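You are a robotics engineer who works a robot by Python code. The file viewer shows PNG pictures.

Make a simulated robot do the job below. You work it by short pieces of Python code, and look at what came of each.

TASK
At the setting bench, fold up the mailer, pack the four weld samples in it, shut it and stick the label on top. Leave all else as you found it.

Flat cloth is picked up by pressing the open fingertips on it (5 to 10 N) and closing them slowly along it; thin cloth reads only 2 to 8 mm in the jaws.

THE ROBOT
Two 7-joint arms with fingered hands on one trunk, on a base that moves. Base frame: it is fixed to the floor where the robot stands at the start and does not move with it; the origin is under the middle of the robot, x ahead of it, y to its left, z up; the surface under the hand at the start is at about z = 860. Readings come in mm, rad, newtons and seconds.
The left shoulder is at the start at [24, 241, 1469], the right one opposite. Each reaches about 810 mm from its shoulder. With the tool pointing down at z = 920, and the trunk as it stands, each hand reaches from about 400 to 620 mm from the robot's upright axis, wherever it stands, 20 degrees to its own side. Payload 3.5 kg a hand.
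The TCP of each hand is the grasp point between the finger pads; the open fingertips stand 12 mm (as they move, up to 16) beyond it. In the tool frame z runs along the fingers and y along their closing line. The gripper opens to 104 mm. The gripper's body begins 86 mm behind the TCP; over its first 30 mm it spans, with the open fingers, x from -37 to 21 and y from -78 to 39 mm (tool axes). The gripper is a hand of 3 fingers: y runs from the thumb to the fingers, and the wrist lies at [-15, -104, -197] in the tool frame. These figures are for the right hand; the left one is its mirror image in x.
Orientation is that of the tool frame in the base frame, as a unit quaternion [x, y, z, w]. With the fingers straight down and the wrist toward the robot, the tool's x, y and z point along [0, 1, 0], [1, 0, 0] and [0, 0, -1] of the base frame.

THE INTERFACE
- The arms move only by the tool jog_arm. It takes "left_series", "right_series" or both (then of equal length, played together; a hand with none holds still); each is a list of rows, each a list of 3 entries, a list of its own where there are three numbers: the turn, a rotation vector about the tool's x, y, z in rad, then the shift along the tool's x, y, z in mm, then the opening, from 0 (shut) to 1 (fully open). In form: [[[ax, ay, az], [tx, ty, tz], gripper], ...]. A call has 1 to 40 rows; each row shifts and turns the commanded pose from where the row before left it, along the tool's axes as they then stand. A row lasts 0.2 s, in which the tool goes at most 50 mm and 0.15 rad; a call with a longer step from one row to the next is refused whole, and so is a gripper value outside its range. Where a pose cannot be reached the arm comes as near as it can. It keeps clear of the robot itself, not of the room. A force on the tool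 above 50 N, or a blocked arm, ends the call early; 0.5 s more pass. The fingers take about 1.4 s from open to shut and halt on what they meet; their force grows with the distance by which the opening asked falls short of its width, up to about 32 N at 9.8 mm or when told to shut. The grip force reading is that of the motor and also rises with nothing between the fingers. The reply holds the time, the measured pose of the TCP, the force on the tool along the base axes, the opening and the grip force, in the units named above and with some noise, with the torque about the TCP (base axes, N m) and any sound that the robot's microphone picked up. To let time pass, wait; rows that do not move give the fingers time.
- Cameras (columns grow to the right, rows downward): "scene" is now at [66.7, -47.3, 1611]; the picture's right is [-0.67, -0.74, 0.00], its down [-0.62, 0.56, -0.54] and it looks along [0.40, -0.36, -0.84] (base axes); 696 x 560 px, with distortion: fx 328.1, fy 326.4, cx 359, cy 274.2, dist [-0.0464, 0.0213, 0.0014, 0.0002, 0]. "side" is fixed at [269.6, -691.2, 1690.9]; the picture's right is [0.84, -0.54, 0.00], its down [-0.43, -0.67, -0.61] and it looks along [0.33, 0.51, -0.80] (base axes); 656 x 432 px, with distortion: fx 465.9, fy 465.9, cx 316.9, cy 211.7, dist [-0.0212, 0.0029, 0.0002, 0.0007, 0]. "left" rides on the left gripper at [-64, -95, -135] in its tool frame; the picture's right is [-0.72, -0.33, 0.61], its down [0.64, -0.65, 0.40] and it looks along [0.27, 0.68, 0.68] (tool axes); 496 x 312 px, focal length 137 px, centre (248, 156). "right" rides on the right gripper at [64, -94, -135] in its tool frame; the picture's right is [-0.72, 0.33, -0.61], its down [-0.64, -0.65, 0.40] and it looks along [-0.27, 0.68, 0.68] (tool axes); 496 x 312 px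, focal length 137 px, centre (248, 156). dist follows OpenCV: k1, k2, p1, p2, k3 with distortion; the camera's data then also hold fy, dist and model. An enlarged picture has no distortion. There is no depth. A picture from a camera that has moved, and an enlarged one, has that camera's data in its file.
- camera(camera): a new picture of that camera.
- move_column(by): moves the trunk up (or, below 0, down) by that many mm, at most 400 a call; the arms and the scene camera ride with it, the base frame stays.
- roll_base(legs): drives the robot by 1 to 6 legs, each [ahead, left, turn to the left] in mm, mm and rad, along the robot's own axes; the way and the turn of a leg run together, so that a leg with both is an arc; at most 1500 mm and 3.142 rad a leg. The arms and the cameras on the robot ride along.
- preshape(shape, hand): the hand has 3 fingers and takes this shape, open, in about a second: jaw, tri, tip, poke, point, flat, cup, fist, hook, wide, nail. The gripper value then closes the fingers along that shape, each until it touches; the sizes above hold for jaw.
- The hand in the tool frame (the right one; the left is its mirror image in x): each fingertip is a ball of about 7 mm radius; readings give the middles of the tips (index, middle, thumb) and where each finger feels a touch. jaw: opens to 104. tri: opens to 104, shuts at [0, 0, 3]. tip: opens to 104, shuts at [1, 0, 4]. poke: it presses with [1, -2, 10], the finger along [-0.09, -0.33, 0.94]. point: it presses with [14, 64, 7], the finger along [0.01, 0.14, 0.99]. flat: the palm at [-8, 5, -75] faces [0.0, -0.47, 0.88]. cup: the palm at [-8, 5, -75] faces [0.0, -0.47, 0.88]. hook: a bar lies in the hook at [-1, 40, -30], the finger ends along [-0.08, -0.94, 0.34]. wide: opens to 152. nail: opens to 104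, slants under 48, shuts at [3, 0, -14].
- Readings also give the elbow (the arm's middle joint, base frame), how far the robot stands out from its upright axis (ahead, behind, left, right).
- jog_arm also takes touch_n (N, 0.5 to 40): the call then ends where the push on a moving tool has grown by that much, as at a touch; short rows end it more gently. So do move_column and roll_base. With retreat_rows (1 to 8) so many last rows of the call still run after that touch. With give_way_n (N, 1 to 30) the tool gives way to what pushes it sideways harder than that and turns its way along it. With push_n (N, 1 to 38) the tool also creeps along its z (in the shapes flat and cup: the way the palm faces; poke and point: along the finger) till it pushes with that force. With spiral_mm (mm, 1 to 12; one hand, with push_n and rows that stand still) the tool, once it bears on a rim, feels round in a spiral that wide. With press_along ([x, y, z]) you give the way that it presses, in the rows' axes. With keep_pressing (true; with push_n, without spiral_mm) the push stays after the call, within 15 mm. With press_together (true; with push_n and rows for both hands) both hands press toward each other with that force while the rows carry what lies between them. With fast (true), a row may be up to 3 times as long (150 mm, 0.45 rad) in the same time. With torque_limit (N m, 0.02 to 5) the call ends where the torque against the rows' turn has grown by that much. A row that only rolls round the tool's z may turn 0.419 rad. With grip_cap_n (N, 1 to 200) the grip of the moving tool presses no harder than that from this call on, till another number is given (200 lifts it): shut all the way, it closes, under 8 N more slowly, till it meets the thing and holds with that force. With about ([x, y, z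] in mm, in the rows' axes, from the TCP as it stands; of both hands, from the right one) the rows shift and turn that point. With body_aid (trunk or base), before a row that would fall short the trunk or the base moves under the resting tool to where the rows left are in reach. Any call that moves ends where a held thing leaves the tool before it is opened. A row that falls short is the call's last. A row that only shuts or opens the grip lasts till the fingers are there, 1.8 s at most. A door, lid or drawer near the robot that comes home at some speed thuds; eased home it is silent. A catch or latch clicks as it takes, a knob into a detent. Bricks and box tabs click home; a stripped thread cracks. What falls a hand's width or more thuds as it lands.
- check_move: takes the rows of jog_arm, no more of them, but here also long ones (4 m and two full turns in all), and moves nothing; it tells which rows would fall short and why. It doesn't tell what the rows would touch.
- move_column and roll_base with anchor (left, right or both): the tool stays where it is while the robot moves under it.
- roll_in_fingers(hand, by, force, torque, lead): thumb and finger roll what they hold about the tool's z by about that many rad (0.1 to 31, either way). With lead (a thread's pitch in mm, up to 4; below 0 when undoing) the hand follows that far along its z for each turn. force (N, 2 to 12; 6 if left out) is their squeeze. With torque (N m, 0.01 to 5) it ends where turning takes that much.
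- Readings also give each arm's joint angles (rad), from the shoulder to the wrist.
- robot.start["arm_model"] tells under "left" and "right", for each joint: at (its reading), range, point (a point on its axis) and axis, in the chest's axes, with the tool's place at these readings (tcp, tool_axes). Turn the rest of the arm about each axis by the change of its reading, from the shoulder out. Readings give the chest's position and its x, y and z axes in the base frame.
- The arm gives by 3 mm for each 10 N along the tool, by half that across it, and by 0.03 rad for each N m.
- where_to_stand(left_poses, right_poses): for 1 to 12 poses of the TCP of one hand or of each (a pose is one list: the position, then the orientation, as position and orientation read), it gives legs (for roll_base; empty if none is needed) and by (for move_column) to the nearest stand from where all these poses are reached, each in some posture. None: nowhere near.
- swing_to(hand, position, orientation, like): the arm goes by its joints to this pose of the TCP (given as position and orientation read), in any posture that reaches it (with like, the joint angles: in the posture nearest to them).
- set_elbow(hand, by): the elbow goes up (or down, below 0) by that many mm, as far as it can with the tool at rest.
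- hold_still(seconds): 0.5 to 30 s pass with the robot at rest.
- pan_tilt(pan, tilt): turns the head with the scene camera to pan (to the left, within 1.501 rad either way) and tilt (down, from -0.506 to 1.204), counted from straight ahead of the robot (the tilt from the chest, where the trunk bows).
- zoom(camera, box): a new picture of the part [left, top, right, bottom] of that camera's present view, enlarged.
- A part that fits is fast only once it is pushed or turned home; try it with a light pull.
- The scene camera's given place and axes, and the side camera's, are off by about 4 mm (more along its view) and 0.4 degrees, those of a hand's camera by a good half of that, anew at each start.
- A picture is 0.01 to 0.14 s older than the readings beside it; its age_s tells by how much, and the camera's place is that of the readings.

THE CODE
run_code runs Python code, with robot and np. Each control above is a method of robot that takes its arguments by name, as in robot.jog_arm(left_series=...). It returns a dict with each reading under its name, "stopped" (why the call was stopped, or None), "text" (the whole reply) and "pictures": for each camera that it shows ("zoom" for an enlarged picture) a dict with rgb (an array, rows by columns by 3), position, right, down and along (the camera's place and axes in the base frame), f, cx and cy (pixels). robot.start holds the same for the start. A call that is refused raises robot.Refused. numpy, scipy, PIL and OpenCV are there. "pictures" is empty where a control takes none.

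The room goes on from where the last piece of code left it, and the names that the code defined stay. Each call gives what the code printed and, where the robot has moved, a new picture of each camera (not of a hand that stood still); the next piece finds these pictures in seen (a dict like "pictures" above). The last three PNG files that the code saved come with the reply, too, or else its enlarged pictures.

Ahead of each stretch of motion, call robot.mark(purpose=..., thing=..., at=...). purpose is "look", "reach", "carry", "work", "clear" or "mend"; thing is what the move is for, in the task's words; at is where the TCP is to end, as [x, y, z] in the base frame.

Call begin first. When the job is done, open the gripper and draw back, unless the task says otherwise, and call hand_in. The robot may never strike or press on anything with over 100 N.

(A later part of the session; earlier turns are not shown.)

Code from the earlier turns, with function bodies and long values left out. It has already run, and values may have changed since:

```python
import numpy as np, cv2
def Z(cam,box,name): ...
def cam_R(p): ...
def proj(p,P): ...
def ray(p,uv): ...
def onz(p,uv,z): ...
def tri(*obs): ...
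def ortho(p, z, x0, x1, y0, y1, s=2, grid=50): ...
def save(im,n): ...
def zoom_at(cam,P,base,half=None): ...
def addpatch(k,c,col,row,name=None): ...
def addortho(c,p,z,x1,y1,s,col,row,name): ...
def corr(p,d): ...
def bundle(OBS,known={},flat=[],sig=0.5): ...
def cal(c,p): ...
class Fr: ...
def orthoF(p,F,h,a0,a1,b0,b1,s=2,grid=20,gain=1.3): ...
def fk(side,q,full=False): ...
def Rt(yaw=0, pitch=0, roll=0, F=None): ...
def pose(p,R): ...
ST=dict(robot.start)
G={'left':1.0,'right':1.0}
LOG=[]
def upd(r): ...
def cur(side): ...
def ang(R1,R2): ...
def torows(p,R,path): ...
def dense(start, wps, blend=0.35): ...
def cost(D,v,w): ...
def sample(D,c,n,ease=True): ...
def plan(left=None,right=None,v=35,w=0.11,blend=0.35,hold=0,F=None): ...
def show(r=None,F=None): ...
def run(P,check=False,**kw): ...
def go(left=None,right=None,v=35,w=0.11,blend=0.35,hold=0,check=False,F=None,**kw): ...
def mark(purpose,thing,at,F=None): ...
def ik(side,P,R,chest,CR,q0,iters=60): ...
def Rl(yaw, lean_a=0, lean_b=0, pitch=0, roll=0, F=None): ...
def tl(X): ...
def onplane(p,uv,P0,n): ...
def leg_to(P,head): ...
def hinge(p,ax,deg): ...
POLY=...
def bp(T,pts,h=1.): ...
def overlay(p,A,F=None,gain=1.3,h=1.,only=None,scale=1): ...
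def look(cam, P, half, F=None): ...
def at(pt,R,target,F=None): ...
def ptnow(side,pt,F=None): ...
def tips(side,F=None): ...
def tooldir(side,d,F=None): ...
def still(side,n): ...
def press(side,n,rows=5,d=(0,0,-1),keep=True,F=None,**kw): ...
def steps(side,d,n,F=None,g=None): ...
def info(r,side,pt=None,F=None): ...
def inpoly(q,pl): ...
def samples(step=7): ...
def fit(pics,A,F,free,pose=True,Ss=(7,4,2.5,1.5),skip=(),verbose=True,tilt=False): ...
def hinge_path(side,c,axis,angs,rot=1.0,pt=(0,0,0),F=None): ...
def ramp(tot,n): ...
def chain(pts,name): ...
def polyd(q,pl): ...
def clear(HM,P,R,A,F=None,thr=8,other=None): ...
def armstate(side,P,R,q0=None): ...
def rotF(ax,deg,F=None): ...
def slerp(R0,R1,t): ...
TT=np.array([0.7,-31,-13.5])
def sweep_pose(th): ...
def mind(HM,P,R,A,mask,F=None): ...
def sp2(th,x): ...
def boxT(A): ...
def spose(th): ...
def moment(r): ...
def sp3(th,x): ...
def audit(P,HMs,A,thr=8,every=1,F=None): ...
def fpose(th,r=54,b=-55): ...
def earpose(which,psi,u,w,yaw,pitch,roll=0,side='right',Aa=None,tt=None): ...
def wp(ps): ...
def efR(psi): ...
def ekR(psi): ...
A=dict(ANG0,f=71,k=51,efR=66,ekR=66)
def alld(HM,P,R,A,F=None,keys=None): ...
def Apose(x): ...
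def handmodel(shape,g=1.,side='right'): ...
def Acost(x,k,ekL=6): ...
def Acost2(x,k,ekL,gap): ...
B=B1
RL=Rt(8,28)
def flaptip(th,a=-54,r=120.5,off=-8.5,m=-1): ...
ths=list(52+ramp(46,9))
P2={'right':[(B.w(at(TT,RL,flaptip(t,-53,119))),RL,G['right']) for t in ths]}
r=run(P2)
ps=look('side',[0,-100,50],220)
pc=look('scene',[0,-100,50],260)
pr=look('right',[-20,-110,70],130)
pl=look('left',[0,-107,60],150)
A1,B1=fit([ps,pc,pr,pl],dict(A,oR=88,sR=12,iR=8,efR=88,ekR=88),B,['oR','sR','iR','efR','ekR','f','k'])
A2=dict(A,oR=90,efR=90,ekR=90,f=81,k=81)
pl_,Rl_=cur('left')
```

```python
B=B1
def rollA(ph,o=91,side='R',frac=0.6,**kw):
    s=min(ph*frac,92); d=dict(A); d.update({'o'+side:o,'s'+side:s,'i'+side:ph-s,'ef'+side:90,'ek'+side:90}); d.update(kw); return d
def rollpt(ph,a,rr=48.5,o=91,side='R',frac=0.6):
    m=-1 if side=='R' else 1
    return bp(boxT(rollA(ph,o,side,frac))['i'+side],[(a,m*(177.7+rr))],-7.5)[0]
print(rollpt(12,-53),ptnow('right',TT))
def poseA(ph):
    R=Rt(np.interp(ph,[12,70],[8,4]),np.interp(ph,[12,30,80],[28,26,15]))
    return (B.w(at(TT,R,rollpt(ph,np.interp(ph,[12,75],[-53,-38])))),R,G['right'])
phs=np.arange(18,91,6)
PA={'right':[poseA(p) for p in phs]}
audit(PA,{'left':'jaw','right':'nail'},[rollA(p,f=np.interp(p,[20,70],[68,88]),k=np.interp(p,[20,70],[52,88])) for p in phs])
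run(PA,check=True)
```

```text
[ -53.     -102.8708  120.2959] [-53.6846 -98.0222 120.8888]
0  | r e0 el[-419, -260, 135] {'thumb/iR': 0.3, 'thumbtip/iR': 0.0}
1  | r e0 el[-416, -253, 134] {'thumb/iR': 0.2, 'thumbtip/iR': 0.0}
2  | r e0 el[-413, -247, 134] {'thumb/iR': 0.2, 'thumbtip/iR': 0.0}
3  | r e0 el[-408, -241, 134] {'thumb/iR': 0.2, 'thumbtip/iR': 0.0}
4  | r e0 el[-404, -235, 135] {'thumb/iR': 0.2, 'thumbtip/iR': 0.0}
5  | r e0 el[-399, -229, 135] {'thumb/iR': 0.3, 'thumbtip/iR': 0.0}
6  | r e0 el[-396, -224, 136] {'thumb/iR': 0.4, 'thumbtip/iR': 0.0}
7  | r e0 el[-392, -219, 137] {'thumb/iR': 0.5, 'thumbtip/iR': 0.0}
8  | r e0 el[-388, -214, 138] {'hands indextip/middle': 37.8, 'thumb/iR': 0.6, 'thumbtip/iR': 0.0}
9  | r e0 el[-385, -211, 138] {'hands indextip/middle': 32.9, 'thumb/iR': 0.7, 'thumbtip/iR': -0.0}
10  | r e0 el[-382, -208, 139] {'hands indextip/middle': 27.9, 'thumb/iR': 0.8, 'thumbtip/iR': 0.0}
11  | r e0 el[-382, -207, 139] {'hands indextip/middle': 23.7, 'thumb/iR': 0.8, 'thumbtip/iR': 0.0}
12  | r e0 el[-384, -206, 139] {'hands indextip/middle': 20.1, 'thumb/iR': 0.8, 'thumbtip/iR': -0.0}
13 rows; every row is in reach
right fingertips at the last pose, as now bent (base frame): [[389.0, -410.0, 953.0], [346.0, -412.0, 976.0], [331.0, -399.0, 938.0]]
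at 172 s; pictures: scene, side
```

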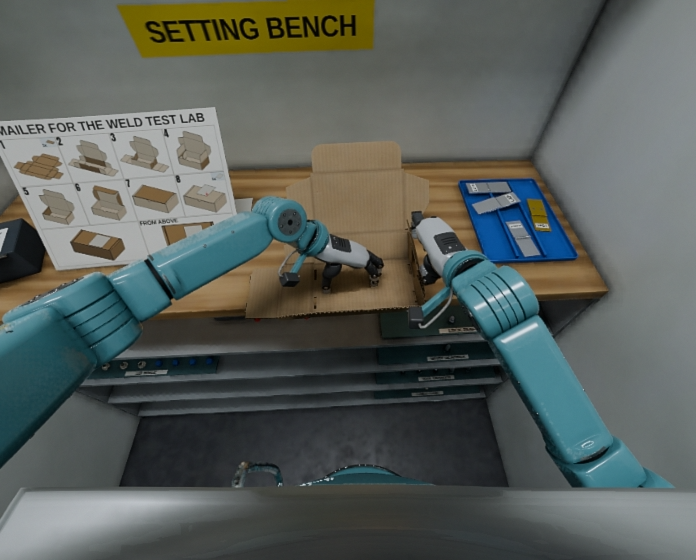

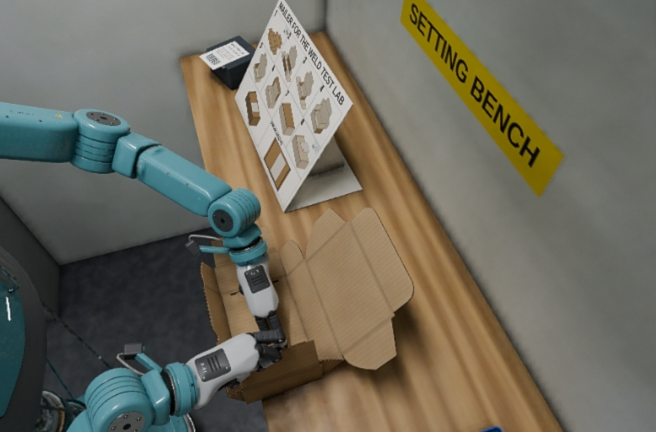

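```python
mark('work','mailer (roll the right inner wall over the ears)',B.l(poseA(90)[0]))
phs=17+ramp(49,9)
r=run({'right':[poseA(p) for p in phs]}); show(r); info(r,'right',TT)
def shots(P=(0,-100,50),hl=150):
    return [look('side',P,220),look('scene',P,260),look('right',P,130),look('left',P,hl)]
pp=shots()
A1,B1=fit(pp,rollA(66,f=72,k=58),B,['oR','sR','iR','efR','ekR','f','k'],Ss=(12,7,4,2.5,1.5))
save(overlay(pp[3],A1,B1),'a.png'); save(overlay(pp[1],A1,B1),'b.png'); save(overlay(pp[0],A1,B1),'c.png')
```

```text
left_touch: [[-10.2, 49.2, 10.5], [9.6, 49.2, 11.1], [-4.4, -56.7, 10.1]]
   right_touch: [-, -, [6.4, -33.8, -8.0]]
left [-3.  26.  13.6] F [-1.7  1.9 20.8] w 80.7 gf 1.5 elb [-196.  329.  257.] q [ 0.97  0.34 -1.19  1.23  1.36 -0.92 -0.72]
right [ -8.2 -60.3  94.8] F [-1.  -2.3  2.7] w 46.0 gf 0.0 elb [-363. -258.  151.] q [ 0.38  0.2  -0.7   1.94 -0.18 -1.25  0.64]
right tips [[16.8, -58.0, 117.5], [-25.9, -70.3, 137.7], [-42.2, -61.7, 99.0]] touch [None, None, [6.4, -33.8, -8.0]] meanF None [-41.8 -62.   98. ]
fit n 316 med 0.04 pose in B0 [-100.2   -2. ] yaw 4.05 {'oR': 103.1, 'sR': 18.9, 'iR': 24.6, 'efR': 74.9, 'ekR': 99.6, 'f': 63.0, 'k': 50.9}
at 174 s; pictures: scene, right, left, side, a.png, b.png, c.png
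```

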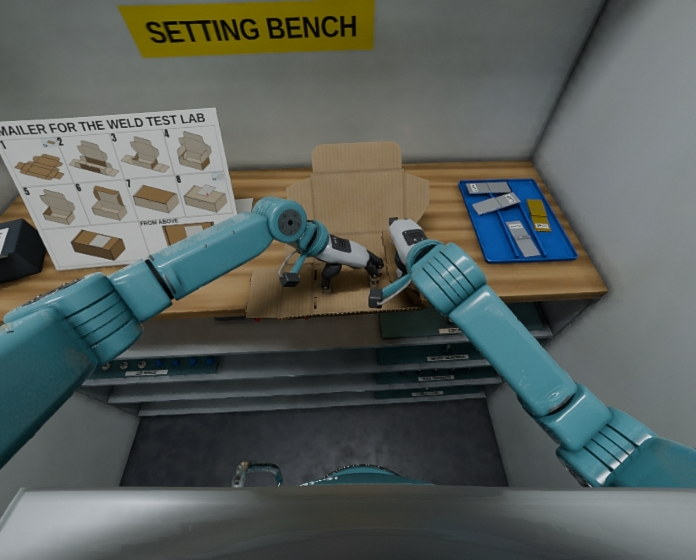

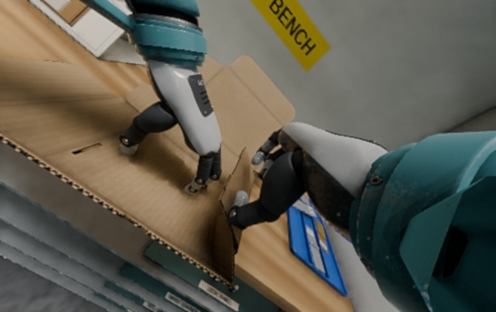

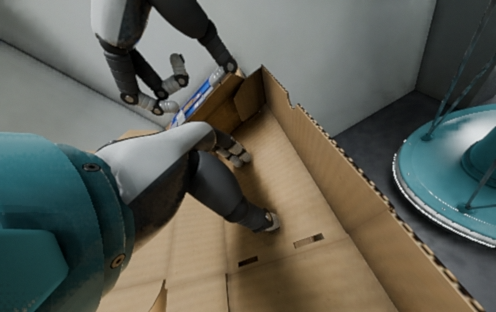

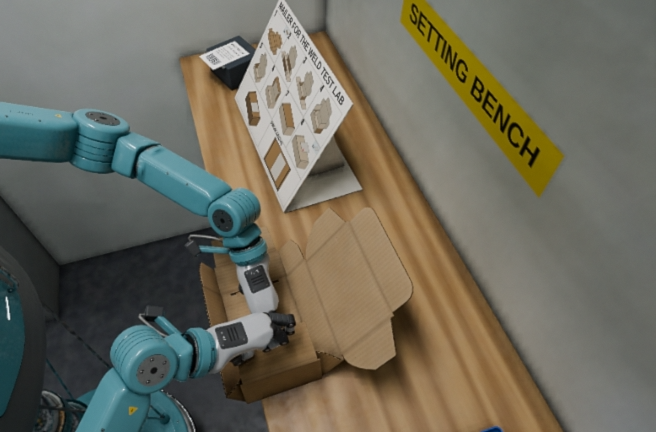

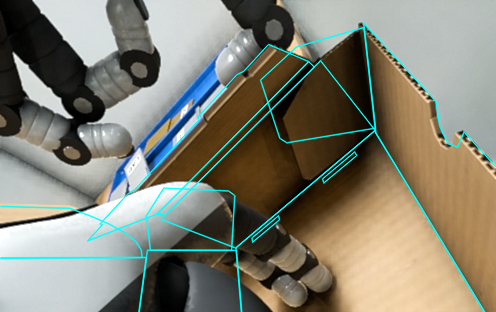

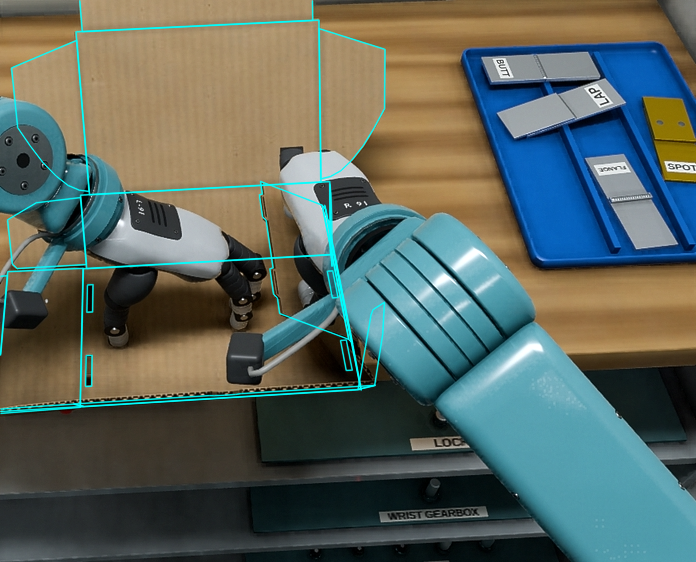

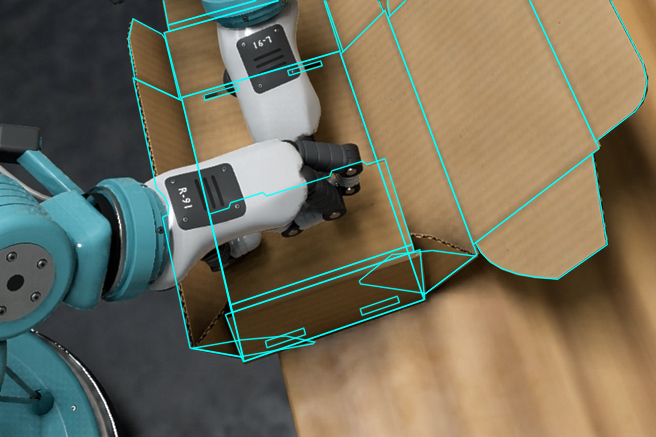

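```python
A1,B1=fit(pp,dict(A,oR=103,sR=25,iR=20,efR=110,ekR=112,f=63,k=51),B,['oR','sR','iR','efR','ekR','f','k'],Ss=(7,4,2.5,1.5))
pl=look('left',[-20,-100,50],90); pk=look('side',[50,-100,50],90)
save(overlay(pl,A1,B1,gain=2.0),'a.png'); save(overlay(pk,A1,B1,gain=1.6),'b.png'); save(np.clip(pp[2]['rgb']*1.8,0,255).astype(np.uint8),'c.png')
print(r['text'])
```

```text
fit n 308 med 0.04 pose in B0 [-100.3   -2. ] yaw 4.03 {'oR': 102.9, 'sR': 20.4, 'iR': 23.4, 'efR': 98.1, 'ekR': 110.4, 'f': 62.9, 'k': 50.9}
time_s: 173.9
left_position: [384.8, -331.2, 873.6]
left_orientation: [0.999, -0.051, 0.001, 0.007]
left_wrist_force: [-1.2, 2.3, 20.8]
left_still pressing with: 20
left_wrist_torque: [-0.11, -0.01, 0.02]
left_gripper_width: 80.7
left_grip_force: 1.5
left_shape: jaw
left_fingertips: [[-6.1, 44.9, 3.9], [11.6, 47.4, 2.3], [-1.0, -50.8, 2.0]]
left_touch: [[-10.2, 49.2, 10.5], [9.6, 49.2, 11.1], [-4.4, -56.7, 10.1]]
left_joint angles: [0.972, 0.339, -1.194, 1.227, 1.361, -0.925, -0.719]
left_elbow: [272.1, 10.4, 1116.5]
right_position: [358.5, -413.6, 954.8]
right_orientation: [0.758, 0.634, 0.102, 0.119]
right_wrist_force: [-1.5, -2.0, 2.7]
right_wrist_torque: [0.02, 0.06, 0.06]
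right_gripper_width: 46.0
right_grip_force: 0.0
right_shape: nail
right_fingertips: [[0.6, 30.9, -13.8], [-8.5, -4.2, -46.5], [1.1, -31.0, -14.5]]
right_touch: [-, -, [6.4, -33.8, -8.0]]
right_joint angles: [0.384, 0.204, -0.696, 1.937, -0.178, -1.246, 0.644]
right_elbow: [-34.4, -517.5, 1010.8]
right joints allow a turn about the tool's z of: [0.698, -4.189]
trunk travel left (down, up): [-384.0, 370.0]
robot x, y, heading: [-92.5, -199.6, -0.318]
stands out: [550.0, 240.0, 391.0, 349.0]
chest position: [-74.7, -206.6, 1290.3]
chest axes: [[0.9475, -0.3122, -0.0686], [0.3129, 0.9498, 0.0], [0.0652, -0.0214, 0.9976]]
head pan, tilt: [0.002, 0.949]
at 174 s; pictures: a.png, b.png, c.png
```

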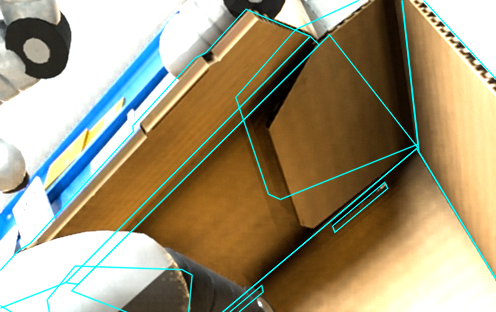

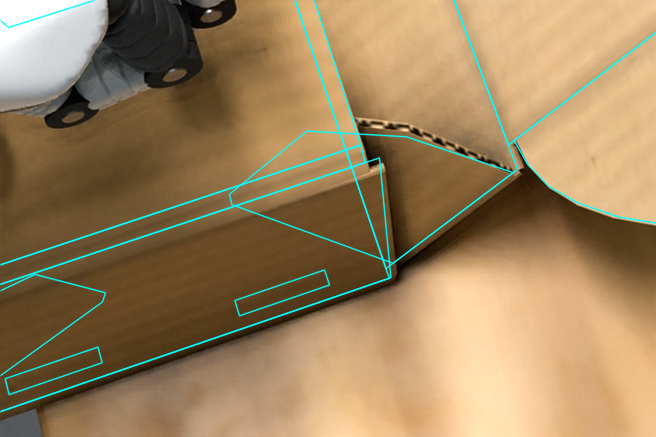

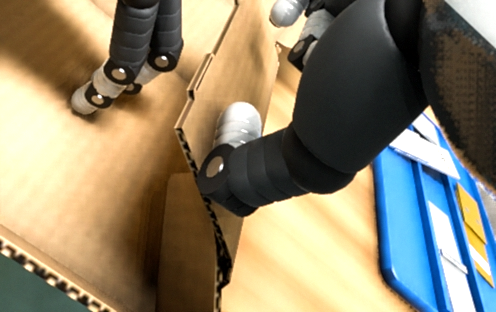

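```python
B=B1
An=dict(A1); Tn=boxT(An)['iR']; ball=ptnow('right',ST['right_fingertips'][2]); q=np.linalg.inv(Tn)@np.r_[ball,1]; print('ball in flat coords',q.round(1))
rr=-q[1]-177.7
def poseA2(wa,o,a=-39,rr=rr,frac=0.5,pitch=15,yaw=4):
    R=Rt(yaw,pitch); return (B.w(at(TT,R,rollpt(wa-o,a,rr,o,frac=frac))),R,G['right'])
ts=ramp(1,8)
was=147+ts*35; os_=np.interp(ts,[0,0.7,1],[103,93,92])
PA={'right':[poseA2(w_,o_,np.interp(t,[0,1],[-41.8,-38]),rr+2*t,0.48,np.interp(t,[0,1],[18,15])) for w_,o_,t in zip(was,os_,ts)]}
print([B.l(p[0]+p[1]@np.array(TT)).round(0).tolist() for p in PA['right']])
audit(PA,{'left':'jaw','right':'nail'},[rollA(w_-o_,o_,frac=0.48,f=75,k=70) for w_,o_ in zip(was,os_)])
pl_,Rl_=cur('left')
print([clear(handmodel('jaw',0.8,'left'),pl_,Rl_,rollA(w_-o_,o_,frac=0.48),thr=25).get('middle/iR') for w_,o_ in zip(was,os_)])
```

```text
ball in flat coords [ -41.8 -217.5   -9.3    1. ]
[[-41.0, -61.0, 96.0], [-41.0, -60.0, 94.0], [-40.0, -60.0, 91.0], [-40.0, -60.0, 89.0], [-39.0, -60.0, 86.0], [-39.0, -60.0, 82.0], [-38.0, -59.0, 79.0], [-38.0, -59.0, 76.0]]
0  | r e0 el[-364, -257, 151] {'hands indextip/middle': 37.2, 'thumb/iR': 0.6, 'thumbtip/iR': -0.0}
1  | r e0 el[-363, -257, 151] {'hands indextip/middle': 35.6, 'thumb/iR': 0.6, 'thumbtip/iR': 0.0}
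2  | r e0 el[-363, -256, 152] {'hands indextip/middle': 34.2, 'thumb/iR': 0.7, 'thumbtip/iR': -0.0}
3  | r e0 el[-362, -256, 152] {'hands indextip/middle': 32.8, 'thumb/iR': 0.7, 'thumbtip/iR': 0.0}
4  | r e0 el[-362, -256, 152] {'hands indextip/middle': 31.5, 'thumb/iR': 0.7, 'thumbtip/iR': -0.0}
5  | r e0 el[-362, -255, 152] {'hands indextip/middle': 29.5, 'thumb/iR': 0.8, 'thumbtip/iR': 0.0}
6  | r e0 el[-361, -254, 152] {'hands indextip/middle': 26.9, 'thumb/iR': 0.8, 'thumbtip/iR': 0.0}
7  | r e0 el[-361, -253, 152] {'hands indextip/middle': 25.5, 'thumb/iR': 0.8, 'thumbtip/iR': -0.0}
[20.5, 18.0, 15.8, 14.0, 12.3, 10.2, 7.8, 6.4]
at 174 s; pictures: none, as the robot has not moved
```

```python
r=run(PA); show(r); info(r,'right',TT)
pp=shots()
A1,B1=fit(pp,dict(A,oR=94,sR=42,iR=45,efR=110,ekR=112,f=66,k=55),B,['oR','sR','iR','efR','ekR','f','k'],Ss=(10,7,4,2.5,1.5))
pl=look('left',[-20,-90,40],100); pk=look('side',[10,-90,50],140)
save(overlay(pl,A1,B1,gain=2.0),'a.png'); save(overlay(pk,A1,B1,gain=1.5),'b.png'); save(overlay(pp[1],A1,B1),'c.png')
```

```text
left_touch: [-, [9.3, 49.5, 11.1], [-3.6, -56.4, 9.5]]
   right_touch: [-, -, [5.3, -34.6, -9.0]]
left [-2.9 25.4 13.7] F [-0.6  1.2 19.4] w 82.9 gf 1.6 elb [-198.  333.  257.] q [ 0.97  0.34 -1.2   1.23  1.36 -0.92 -0.72]
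right [ -4.7 -56.   74.4] F [-1.5  1.2 11.6] w 45.6 gf 0.0 elb [-350. -263.  156.] q [ 0.44  0.22 -0.76  1.86 -0.14 -1.25  0.7 ]
right tips [[21.5, -53.6, 95.7], [-20.1, -65.8, 118.2], [-37.9, -57.4, 81.1]] touch [None, None, [5.3, -34.6, -9.0]] meanF None [-38.1 -57.7  79.4]
fit n 290 med 0.03 pose in B0 [-100.2   -2.2] yaw 4.13 {'oR': 105.1, 'sR': 32.7, 'iR': 32.9, 'efR': 112.6, 'ekR': 105.5, 'f': 60.5, 'k': 54.6}
at 176 s; pictures: scene, right, side, a.png, b.png, c.png
```

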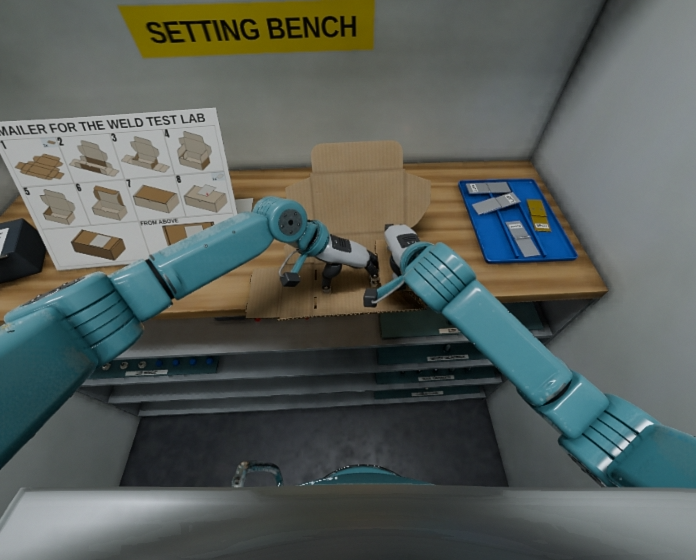

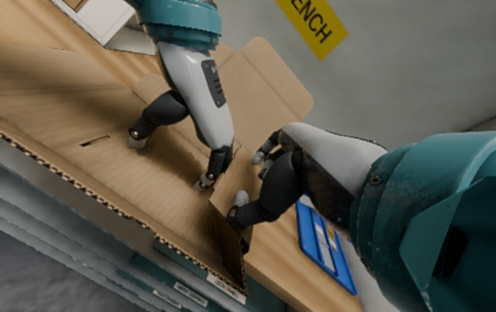

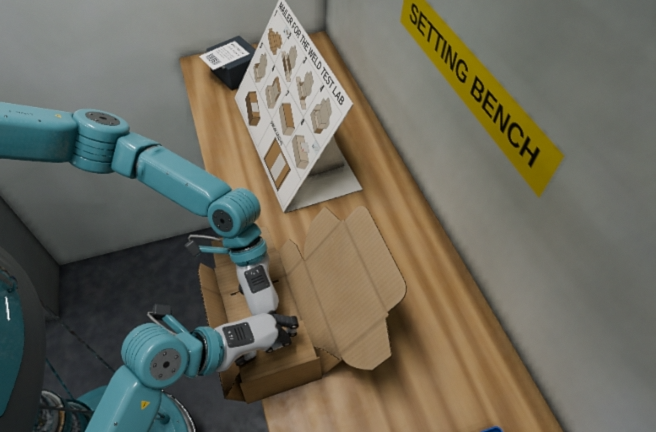

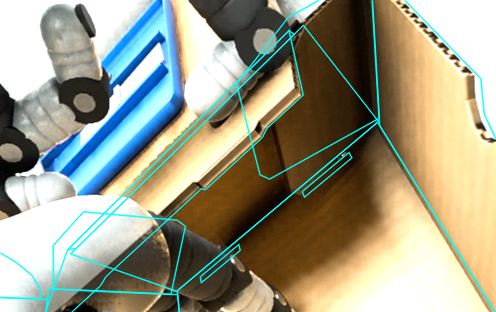

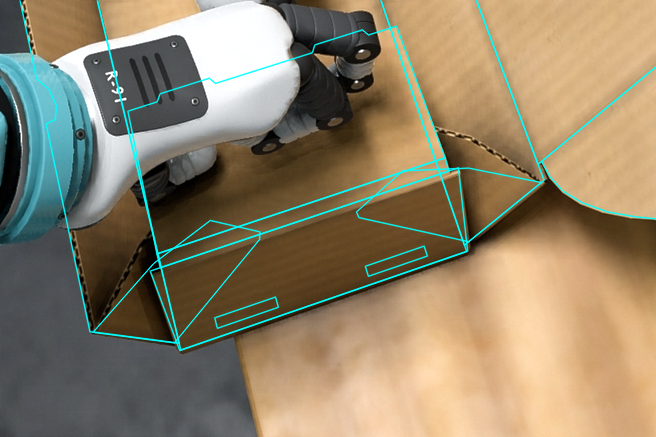

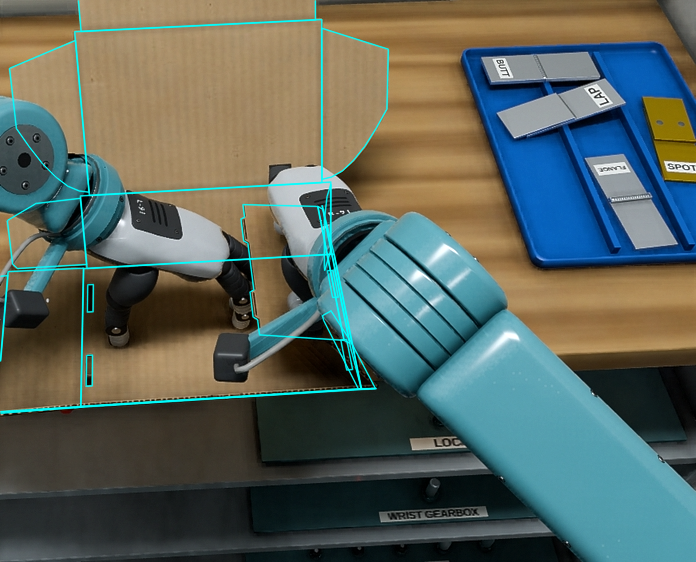

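```python
R1=Rt(4,18); R2=Rl(5,0,-10,30)
mark('mend','mailer (ease the right side wall back off the ears)',at(TT,R2,[-45,-190,95]))
P=plan(right=[(at(TT,R1,[-38,-68,100]),R1),(at(TT,R1,[-39,-100,110]),R1),(at(TT,Rl(5,0,-4,24),[-42,-140,106]),Rl(5,0,-4,24)),(at(TT,R2,[-45,-190,95]),R2)],v=16)
run(P,check=True)
r=run(P); show(r); info(r,'right',TT)
pp=shots((0,-110,50))
A1,B1=fit(pp,dict(A,oR=54,sR=16,iR=16,efR=70,ekR=70,f=68,k=51),B,['oR','sR','iR','efR','ekR','f','k'],Ss=(10,7,4,2.5,1.5))
save(overlay(pp[3],A1,B1,gain=1.5),'a.png'); save(overlay(pp[0],A1,B1),'b.png'); save(overlay(pp[1],A1,B1),'c.png')
```

```text
11 rows; every row is in reach
right fingertips at the last pose, as now bent (base frame): [[342.0, -544.0, 982.0], [294.0, -548.0, 991.0], [291.0, -530.0, 953.0]]
   left_touch: [[-10.2, 50.8, 11.6], [9.0, 48.8, 10.5], [-4.5, -56.2, 10.3]]
left [-2.8 25.1 13.6] F [-0.9 -0.8 19.1] w 83.8 gf 2.0 elb [-198.  333.  257.] q [ 0.98  0.34 -1.2   1.23  1.35 -0.93 -0.71]
right [ -10.2 -189.1   95.1] F [0.3 0.1 0.2] w 45.1 gf 0.0 elb [-441. -374.  172.] q [ 0.14  0.62 -0.46  2.03 -0.02 -0.69  0.83]
right tips [[9.4, -191.5, 122.6], [-36.4, -206.3, 130.7], [-44.7, -190.7, 91.5]] touch None meanF None [ -43.7 -190.8   90.8]
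fit n 511 med 0.02 pose in B0 [-100.1   -2.5] yaw 4.16 {'oR': 55.7, 'sR': 15.8, 'iR': 9.6, 'efR': 75.1, 'ekR': 69.1, 'f': 60.1, 'k': 52.9}
at 179 s; pictures: scene, right, side, a.png, b.png, c.png
```

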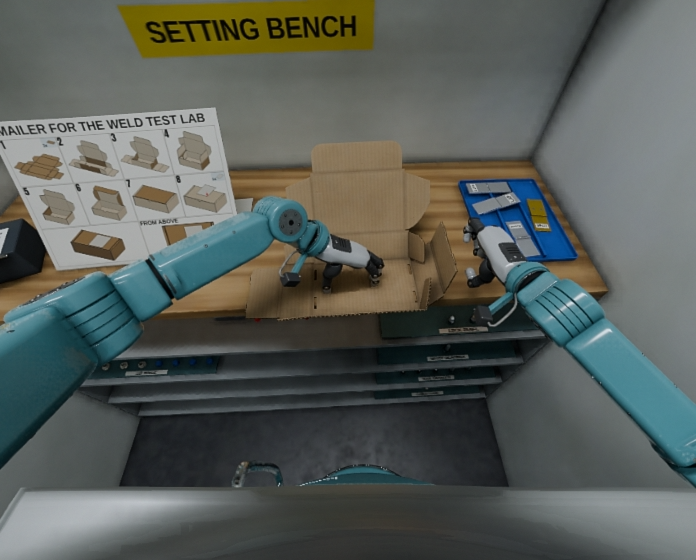

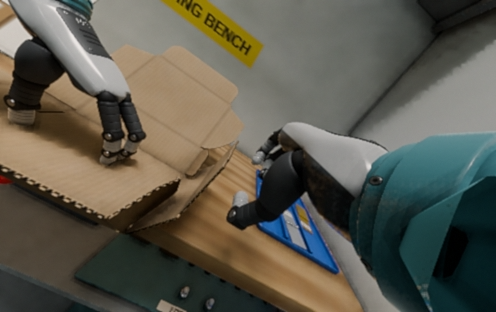

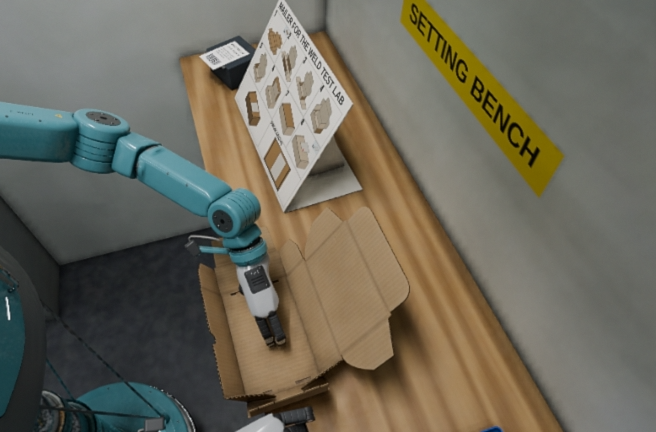

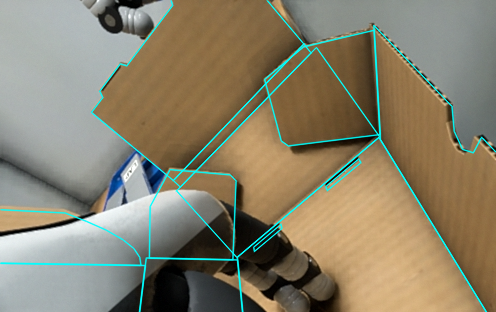

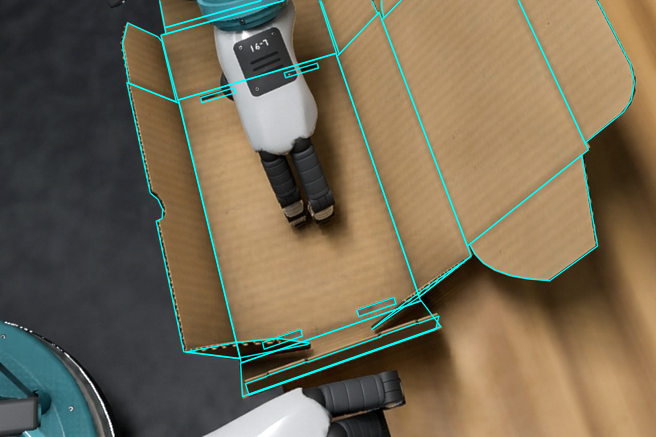

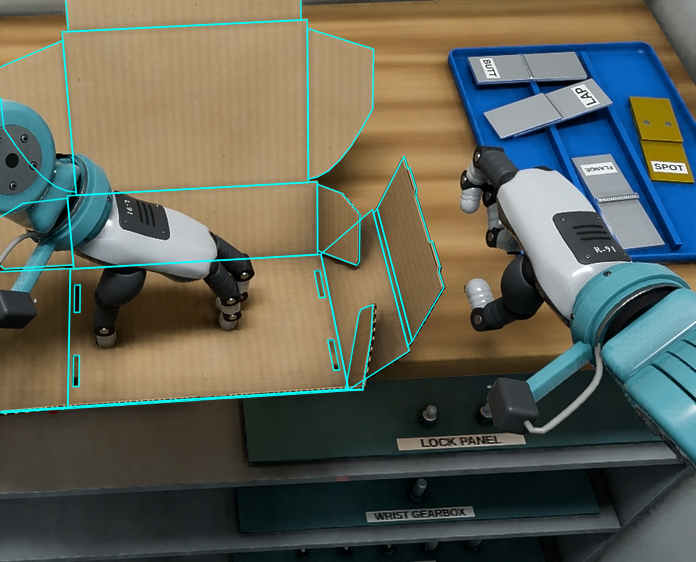

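```python
B=B1; A.update({k:round(float(A1[k]),1) for k in ['oR','sR','iR','efR','ekR','f','k']}); print(A)
x0=np.array([18,14,22,0.92,22,94.]); x1=np.array([-15,25,49,0.56,22,94.])
def kfor(pose,ek=6):
    HM=handmodel('jaw',pose[2],'left')
    for k in np.arange(100,45,-1.):
        c=clear(HM,pose[0],pose[1],dict(A,k=k,ekL=ek),thr=3)
        cc={n:v for n,v in c.items() if ('ekL' in n or n.endswith('/k') or 'lid' in n or 'dL' in n) and v<0 and ('index' in n or 'middle' in n)}
        if cc: return k+1,cc
    return None,{}
q=ST['left_joint angles']
for t in np.linspace(0,1,8):
    ps_=Apose(x0+(x1-x0)*t); k,cc=kfor(ps_)
    q,e,el=armstate('left',ps_[0],ps_[1],q)
    HM=handmodel('jaw',ps_[2],'left'); y=7.5+52*ps_[2]
    print(round(t,2),k,cc,'idx',B.l(ps_[0]+ps_[1]@np.array([-6,y,3.5])).round(0),'mid',B.l(ps_[0]+ps_[1]@np.array([11,y,4])).round(0),'wrist',B.l(ps_[0]+ps_[1]@np.array([15,-104,-197])).round(0),'e',round(e,1),'el',el.round(0),np.round(q,2))
    print('    ',clear(HM,ps_[0],ps_[1],dict(A,k=k or 53,ekL=6),thr=10))
```

```text
{'f': 60.1, 'k': 52.9, 'lid': 0, 'tuck': 0, 'efL': 0, 'efR': 75.1, 'ekL': 0, 'ekR': 69.1, 'oL': 0, 'oR': 55.7, 'sL': 0, 'sR': 15.8, 'iL': 0, 'iR': 9.6, 'dL': 0, 'dR': 0, 'tp': 0, 'tr': 0, 'tz': 0}
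0.0 84.0 {'index/dL': -1.1} idx [126. 129.  23.] mid [121. 144.  17.] wrist [-73. 148. 184.] e 0.0 el [-300.  312.  165.] [ 0.48  0.22 -0.62  1.53 -0.12 -1.08  1.25]
     {'index/dL': 0.4, 'middletip/bench': 9.4, 'palm/dL': -12.6, 'thumb/base': 6.0, 'thumb/bench': 8.0, 'thumb/oL': 9.7, 'thumbtip/base': 0.3, 'thumbtip/bench': 2.3, 'thumbtip/oL': 7.6}
0.14 87.0 {'index/dL': -0.4} idx [122. 122.  27.] mid [119. 136.  19.] wrist [-82. 164. 174.] e 0.0 el [-310.  326.  162.] [ 0.44  0.27 -0.62  1.56 -0.08 -0.95  1.24]
     {'index/dL': 1.1, 'palm/dL': -12.6, 'thumb/base': 5.8, 'thumb/bench': 7.8, 'thumb/oL': 9.3, 'thumbtip/base': 0.3, 'thumbtip/bench': 2.3, 'thumbtip/oL': 7.6}
0.29 89.0 {'index/dL': -1.0} idx [118. 115.  30.] mid [115. 130.  22.] wrist [-89. 179. 162.] e 0.0 el [-319.  339.  160.] [ 0.4   0.31 -0.61  1.57 -0.05 -0.81  1.24]
     {'index/dL': 0.3, 'palm/dL': -9.7, 'thumb/base': 5.5, 'thumb/bench': 7.5, 'thumb/oL': 8.9, 'thumbtip/base': 0.3, 'thumbtip/bench': 2.3, 'thumbtip/oL': 7.6}
0.43 91.0 {'index/dL': -0.9} idx [112. 110.  34.] mid [111. 124.  24.] wrist [-96. 194. 148.] e 0.0 el [-329.  351.  159.] [ 0.37  0.34 -0.61  1.57 -0.02 -0.66  1.24]
     {'index/dL': 0.1, 'palm/dL': -5.9, 'thumb/base': 5.0, 'thumb/bench': 7.0, 'thumb/oL': 8.4, 'thumbtip/base': 0.2, 'thumbtip/bench': 2.2, 'thumbtip/oL': 7.6}
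0.57 88.0 {'index/dL': -0.2} idx [106. 106.  38.] mid [106. 120.  27.] wrist [-103.  209.  132.] e 0.0 el [-338.  359.  158.] [ 0.33  0.37 -0.6   1.55 -0.01 -0.49  1.25]
     {'index/dL': 0.1, 'palm/dL': 5.6, 'thumb/base': 4.6, 'thumb/bench': 6.6, 'thumb/oL': 7.8, 'thumbtip/base': 0.4, 'thumbtip/bench': 2.4, 'thumbtip/oL': 7.6}
0.71 80.0 {'index/dL': -0.1} idx [ 99. 104.  42.] mid [101. 116.  30.] wrist [-108.  222.  113.] e 0.0 el [-345.  364.  157.] [ 0.31  0.39 -0.59  1.51 -0.01 -0.31  1.26]
     {'index/dL': 0.2, 'index/ekL': 3.5, 'middle/ekL': 9.2, 'thumb/base': 3.1, 'thumb/bench': 5.1, 'thumb/oL': 7.0, 'thumbtip/base': 0.4, 'thumbtip/bench': 2.4, 'thumbtip/oL': 7.6}
0.86 82.0 {'index/ekL': -0.3} idx [ 92. 102.  45.] mid [ 96. 114.  32.] wrist [-112.  233.   93.] e 0.0 el [-351.  365.  155.] [ 0.28  0.39 -0.58  1.45 -0.02 -0.12  1.27]
     {'index/dL': 0.9, 'index/ekL': 0.6, 'index/k': 7.4, 'middle/ekL': 7.0, 'thumb/base': 2.5, 'thumb/bench': 4.5, 'thumb/oL': 6.3, 'thumbtip/base': 0.3, 'thumbtip/bench': 2.3, 'thumbtip/oL': 7.6}
1.0 88.0 {'index/ekL': -0.2} idx [ 85. 102.  47.] mid [ 90. 112.  34.] wrist [-115.  243.   70.] e 0.0 el [-355.  361.  153.] [ 0.27  0.37 -0.56  1.37 -0.02  0.08  1.27]
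     {'index/dL': 2.9, 'index/ekL': 0.7, 'index/k': 6.8, 'indextip/ekL': 8.6, 'indextip/k': 8.4, 'middle/ekL': 7.0, 'thumb/base': 1.9, 'thumb/bench': 3.9, 'thumb/oL': 5.0, 'thumbtip/base': 0.3, 'thumbtip/bench': 2.3, 'thumbtip/oL': 7.6}
at 179 s; pictures: none, as the robot has not moved
```

```python
def ksim(poses,k0=53,ek=5):
    k=k0; out=[]
    for pose in poses:
        HM=handmodel('jaw',pose[2],'left')
        for it in range(60):
            c=clear(HM,pose[0],pose[1],dict(A,k=k,ekL=ek),thr=1)
            if any(('ekL' in n or n.endswith('/k')) and v<0 for n,v in c.items()): k+=1
            else: break
        out.append(k)
    return out
ts=np.linspace(0,1,15); poses=[Apose(x0+(x1-x0)*t) for t in ts]; ks=ksim(poses)
for t,ps_,k in zip(ts,poses,ks):
    c=clear(handmodel('jaw',ps_[2],'left'),ps_[0],ps_[1],dict(A,k=k,ekL=5),thr=12)
    print(round(t,2),k,{n:v for n,v in c.items() if not n.startswith('thumb')})
print(B.l(poses[0][0]),B.l(poses[-1][0]))
```

```text
0.0 53 {'index/dL': 4.4, 'index/ekL': 2.2, 'middle/ekL': 11.6, 'middletip/bench': 9.4}
0.07 53 {'index/dL': 3.5, 'index/ekL': 1.1, 'middle/ekL': 9.8, 'middletip/bench': 10.4}
0.14 53 {'index/dL': 2.9, 'index/ekL': 0.0, 'middle/ekL': 8.1, 'middletip/bench': 11.6}
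0.21 56 {'index/dL': 1.7, 'index/ekL': 0.2, 'middle/ekL': 8.2}
0.29 59 {'index/dL': 0.5, 'index/ekL': 0.3, 'middle/ekL': 8.0}
0.36 62 {'index/dL': -0.3, 'index/ekL': 0.3, 'index/k': 11.5, 'middle/ekL': 7.6}
0.43 64 {'index/dL': -0.6, 'index/ekL': 0.0, 'index/k': 10.1, 'middle/ekL': 6.9}
0.5 67 {'index/dL': -0.9, 'index/ekL': -0.0, 'index/k': 9.3, 'middle/ekL': 6.6}
0.57 70 {'index/dL': -1.0, 'index/ekL': -0.0, 'index/k': 8.6, 'middle/ekL': 6.5}
0.64 73 {'index/dL': -0.8, 'index/ekL': 0.2, 'index/k': 8.3, 'middle/ekL': 6.7}
0.71 76 {'index/dL': -0.4, 'index/ekL': 0.2, 'index/k': 8.0, 'middle/ekL': 6.5}
0.79 79 {'index/dL': 0.2, 'index/ekL': 0.4, 'index/k': 7.8, 'middle/ekL': 6.6}
0.86 82 {'index/dL': 0.9, 'index/ekL': 0.4, 'index/k': 7.4, 'indextip/ekL': 11.0, 'indextip/k': 10.9, 'middle/ekL': 6.6}
0.93 85 {'index/dL': 1.8, 'index/ekL': 0.5, 'index/k': 7.4, 'indextip/ekL': 10.0, 'indextip/k': 9.8, 'middle/ekL': 6.7}
1.0 88 {'index/dL': 2.9, 'index/ekL': 0.4, 'index/k': 6.8, 'indextip/ekL': 8.6, 'indextip/k': 8.4, 'middle/ekL': 6.6}
[ 72.4929 115.1354  18.3164] [ 53.0376 101.934   27.7164]
at 179 s; pictures: none, as the robot has not moved
```

```python
from scipy.optimize import minimize
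def cmin(c,f,default=15): 
    v=[x for n,x in c.items() if f(n)]; return min(v) if v else default
def evalY(x,k,ek):
    ps_=Apose(x); HM=handmodel('jaw',ps_[2],'left')
    pts=B.l(ps_[0]+HM[0]@ps_[1].T); T=boxT(dict(A,k=k,ekL=ek)); o={}
    fing=np.array([n.startswith(('index','middle')) for n in HM[2]]); tt=HM[2]=='thumbtip'
    for key in('ekL','k','dL','lid','f','efL','oL','base'):
        qq=(np.c_[pts,np.ones(len(pts))]@np.linalg.inv(T[key]).T)[:,:3]; d=polyd(qq,POLY[key])-HM[1]
        o[key]=d[fing].min(); o[key+'_o']=d[~fing&~np.array([n.startswith('thumb') for n in HM[2]])].min()
        if key=='ekL': j=np.where(fing)[0][d[fing].argmin()]; o['u']=qq[j,1]-104.5; o['h']=qq[j,2]; o['w']=qq[j,0]-66.5
        if key=='base': o['thumb']=d[HM[2]=='thumb'].min()
    o['bench']=(pts[fing,2]-HM[1][fing]).min()
    return o
for t,k in((0,53),(0.14,53),(0.5,67),(0.75,78),(1,88)):
    for dy in(0,4,8):
        x=x0+(x1-x0)*t; x[0]+=dy; o=evalY(x,k,2+8*t); print(t,k,dy,{n:round(float(o[n]),1) for n in('ekL','dL','k','u','w','h','bench','thumb','dL_o','lid_o')})
```

```text
0 53 0 {'ekL': 1.5, 'dL': 4.4, 'k': 21.3, 'u': 30.1, 'w': 69.6, 'h': -2.9, 'bench': 9.4, 'thumb': 6.0, 'dL_o': 40.5, 'lid_o': 54.7}
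0 53 4 {'ekL': -0.6, 'dL': 10.4, 'k': 26.4, 'u': 35.7, 'w': 66.8, 'h': -3.1, 'bench': 6.8, 'thumb': 6.0, 'dL_o': 40.9, 'lid_o': 56.7}
0 53 8 {'ekL': -2.1, 'dL': 16.2, 'k': 31.7, 'u': 41.3, 'w': 63.7, 'h': -3.0, 'bench': 4.4, 'thumb': 6.0, 'dL_o': 41.8, 'lid_o': 58.8}
0.14 53 0 {'ekL': -0.4, 'dL': 3.0, 'k': 16.0, 'u': 24.9, 'w': 67.2, 'h': -3.8, 'bench': 11.5, 'thumb': 5.8, 'dL_o': 44.5, 'lid_o': 58.4}
0.14 53 4 {'ekL': -1.9, 'dL': 8.2, 'k': 21.3, 'u': 31.5, 'w': 66.6, 'h': -0.3, 'bench': 8.6, 'thumb': 5.8, 'dL_o': 44.6, 'lid_o': 59.8}
0.14 53 8 {'ekL': -4.3, 'dL': 13.7, 'k': 26.6, 'u': 36.7, 'w': 63.7, 'h': -0.9, 'bench': 5.8, 'thumb': 5.8, 'dL_o': 45.1, 'lid_o': 61.4}
0.5 67 0 {'ekL': 0.1, 'dL': -0.9, 'k': 9.3, 'u': 20.0, 'w': 68.3, 'h': -3.7, 'bench': 18.4, 'thumb': 4.9, 'dL_o': 35.9, 'lid_o': 55.8}
0.5 67 4 {'ekL': -0.7, 'dL': 3.7, 'k': 13.8, 'u': 24.0, 'w': 65.7, 'h': -5.5, 'bench': 14.9, 'thumb': 5.0, 'dL_o': 35.7, 'lid_o': 56.6}
0.5 67 8 {'ekL': -1.7, 'dL': 8.4, 'k': 18.2, 'u': 30.4, 'w': 65.8, 'h': -3.6, 'bench': 11.5, 'thumb': 5.1, 'dL_o': 35.8, 'lid_o': 57.5}
0.75 78 0 {'ekL': 1.3, 'dL': -0.0, 'k': 8.3, 'u': 19.2, 'w': 67.5, 'h': -6.8, 'bench': 23.2, 'thumb': 2.9, 'dL_o': 30.8, 'lid_o': 56.6}
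0.75 78 4 {'ekL': 1.3, 'dL': 4.1, 'k': 11.8, 'u': 22.2, 'w': 64.8, 'h': -8.7, 'bench': 19.5, 'thumb': 3.1, 'dL_o': 30.7, 'lid_o': 57.0}
0.75 78 8 {'ekL': 0.2, 'dL': 8.1, 'k': 15.3, 'u': 31.6, 'w': 67.4, 'h': -4.7, 'bench': 15.9, 'thumb': 3.2, 'dL_o': 30.8, 'lid_o': 57.6}
1 88 0 {'ekL': 1.8, 'dL': 2.9, 'k': 6.8, 'u': 17.1, 'w': 63.7, 'h': -9.7, 'bench': 26.8, 'thumb': 1.9, 'dL_o': 31.2, 'lid_o': 61.0}
1 88 4 {'ekL': 2.1, 'dL': 6.7, 'k': 9.0, 'u': 30.8, 'w': 68.8, 'h': -6.2, 'bench': 23.2, 'thumb': 2.1, 'dL_o': 31.1, 'lid_o': 61.2}
1 88 8 {'ekL': 1.4, 'dL': 10.4, 'k': 11.2, 'u': 36.6, 'w': 68.5, 'h': -5.1, 'bench': 19.6, 'thumb': 2.2, 'dL_o': 31.1, 'lid_o': 61.4}
at 179 s; pictures: none, as the robot has not moved
```

```python
x0=np.array([19,14,22,0.97,22,94.]); x1=np.array([-12,25,49,0.56,22,94.])
ts=np.linspace(0,1,11); poses=[Apose(x0+(x1-x0)*t) for t in ts]; ks=ksim(poses); print(ks)
print([round(float(evalY(x0+(x1-x0)*t,k,5)['dL']),1) for t,k in zip(ts,ks)])
p0,R0_,g0=poses[0]; p0l=B.l(p0); dz=B.R.T@R0_@np.array([0,0,1.]); print(dz,p0l)
print('right jaw',clear(handmodel('jaw',1,'right'),*cur('right'),A,thr=25))
appr=np.array([-0.45,0,0.89])
WP=[([5,45,55],Rl(-50,0,6,5),0.88),(p0l+appr*62+[0,-4,0],Rl(10,0,18,14),g0),(p0l+appr*30,R0_,g0),(p0l+[0,0,2],R0_,g0)]
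P=plan(left=WP,v=28,w=0.13)
audit(P,{'left':'jaw','right':'nail'},A,thr=10)
run(P,check=True)
```

```text
[53, 53, 53, 56, 61, 65, 70, 75, 79, 84, 88]
[5.4, 3.9, 3.2, 2.3, 1.3, 1.0, 1.1, 1.9, 2.8, 4.4, 5.7]
[ 0.2287 -0.2905 -0.9291] [ 74.5842 116.9473  18.2627]
right jaw {'index/iR': 19.7, 'indextip/iR': 18.7}
0  | l e0 el[-202, 336, 255] {'indextip/base': 5.9, 'indextip/bench': 7.9, 'middletip/base': 5.5, 'middletip/bench': 7.5, 'thumbtip/base': 4.3, 'thumbtip/bench': 6.3}
1  | l e0 el[-208, 350, 253] 
2  | l e0 el[-215, 364, 251] 
3  | l e0 el[-222, 376, 248] 
4  | l e0 el[-231, 384, 242] 
5  | l e0 el[-240, 389, 235] 
6  | l e0 el[-250, 391, 227] 
7  | l e0 el[-259, 390, 218] 
8  | l e0 el[-268, 388, 210] 
9  | l e0 el[-275, 383, 201] 
10  | l e0 el[-282, 377, 194] 
11  | l e0 el[-287, 369, 187] 
12  | l e0 el[-291, 360, 181] 
13  | l e0 el[-294, 349, 176] {'indextip/dL': 6.6, 'middletip/dL': 9.0}
14  | l e0 el[-294, 334, 172] {'index/dL': -0.1, 'index/ekL': 9.0, 'indextip/dL': 1.6, 'indextip/ekL': 6.5, 'middle/ekL': 5.3, 'middletip/ekL': 0.5}
15  | l e0 el[-292, 325, 171] {'index/dL': 3.9, 'index/ekL': 5.1}
16  | l e0 el[-290, 322, 172] {'index/dL': 4.4, 'index/ekL': 4.7, 'thumb/base': 6.6, 'thumb/bench': 8.6, 'thumbtip/base': 2.3, 'thumbtip/bench': 4.3, 'thumbtip/oL': 8.8}
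17 rows; every row is in reach
left fingertips at the last pose, as now bent (base frame): [[528.0, -258.0, 872.0], [528.0, -241.0, 867.0], [431.0, -267.0, 861.0]]
at 179 s; pictures: scene, side
```

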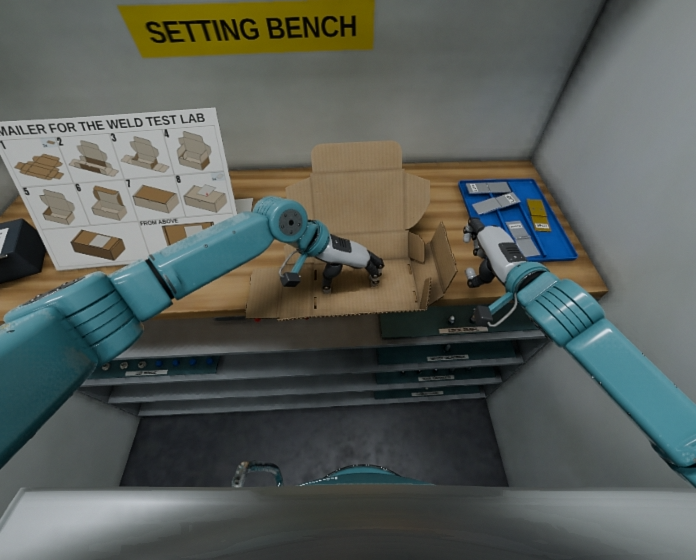

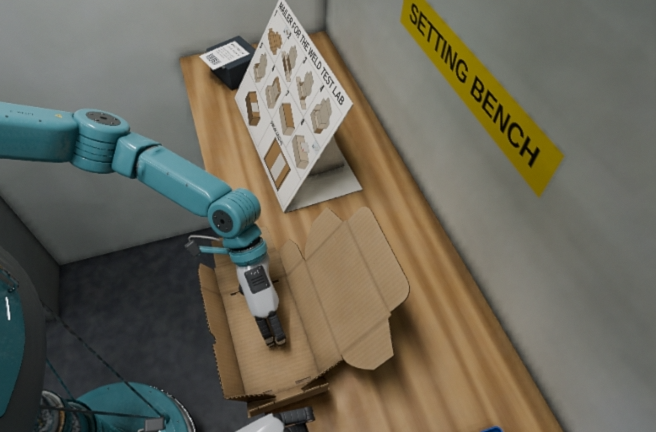

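```python
def minclear(path,shape,side,Aq,skip=('bench','base','oL'),thr=12):
    m=(99,'')
    for p,R,g in path:
        c=clear(handmodel(shape,g,side),p,R,Aq,thr=thr)
        for n,v in c.items():
            if n.split('/')[-1] not in skip and v<m[0]: m=(v,n)
    return m
res=[]
for da in(-24,-16,-8,0):
  for db in(6,12,18,24):
    v1=p0l+[da*1.6,db*1.2,62]; v2=p0l+[da*0.4,db*0.8,24]
    path=[(B.w(v1+(v2-v1)*t),R0_,g0) for t in np.linspace(0,1,8)]+[(B.w(v2+(p0l+[0,0,2]-v2)*t),R0_,g0) for t in np.linspace(0.2,1,5)]
    res.append((minclear(path,'jaw','left',A),da,db))
print(sorted(res,reverse=True)[:6])
```

```text
[((4.4, 'index/dL'), 0, 24), ((4.4, 'index/dL'), -8, 24), ((4.4, 'index/dL'), -8, 18), ((4.4, 'index/dL'), -16, 24), ((4.4, 'index/dL'), -16, 18), ((4.4, 'index/dL'), -16, 12)]
at 179 s; pictures: none, as the robot has not moved
```

```python
mark('reach','mailer (back wall and base)',p0l)
r=upd(robot.jog_arm(left_series=steps('left',[0,0,15],2))); show(r)
WP=[([0,55,55],Rl(-48,0,6,5),0.88),(p0l+[-24,22,62],Rl(14,0,20,14),g0),(p0l+[-6,15,24],R0_,g0),(p0l+[0,0,2],R0_,g0)]
P=plan(left=WP,v=26,w=0.13)
print(minclear(P['left'],'jaw','left',A))
r=run(P); show(r); info(r,'left')
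pp=[look('side',[60,90,40],170),look('scene',[60,90,40],220),look('left',[90,110,40],110)]
A1,B1=fit(pp,A,B,['k','f','ekL'])
save(overlay(pp[0],A1,B1),'a.png'); save(overlay(pp[1],A1,B1),'b.png'); save(overlay(pp[2],A1,B1),'c.png')
```

```text
STOPPED: stopped in row 2 (left hand): the held thing left the tool; the commanded pose is now the measured one
left [-5.3 28.3 14.8] F [ 0.4 -0.3  0.2] w 84.3 gf 0.0 elb [-200.  334.  256.] q [ 0.97  0.35 -1.19  1.25  1.35 -0.94 -0.7 ]
right [  -9.9 -187.9   95. ] F [ 0.8  0.8 -0.3] w 45.1 gf 0.1 elb [-442. -373.  172.] q [ 0.14  0.62 -0.46  2.03 -0.02 -0.69  0.83]
(4.4, 'index/dL')
left [ 75.1 118.3  21.1] F [0.3 0.3 0.2] w 99.7 gf 0.0 elb [-287.  322.  169.] q [ 0.51  0.26 -0.69  1.53 -0.1  -1.11  1.32]
right [ -10.7 -188.2   94.5] F [ 0.1 -0.5 -0.1] w 45.1 gf 0.0 elb [-442. -374.  176.] q [ 0.14  0.61 -0.46  2.03 -0.02 -0.69  0.83]
left tips [[130.1, 133.8, 25.3], [124.1, 148.5, 18.6], [22.0, 95.7, 12.8]] touch None meanF None 
fit n 240 med 0.04 pose in B0 [-100.    -2.3] yaw 4.23 {'k': 52.9, 'f': 60.5, 'ekL': 1.3}
at 184 s; pictures: scene, left, side, a.png, b.png, c.png
```

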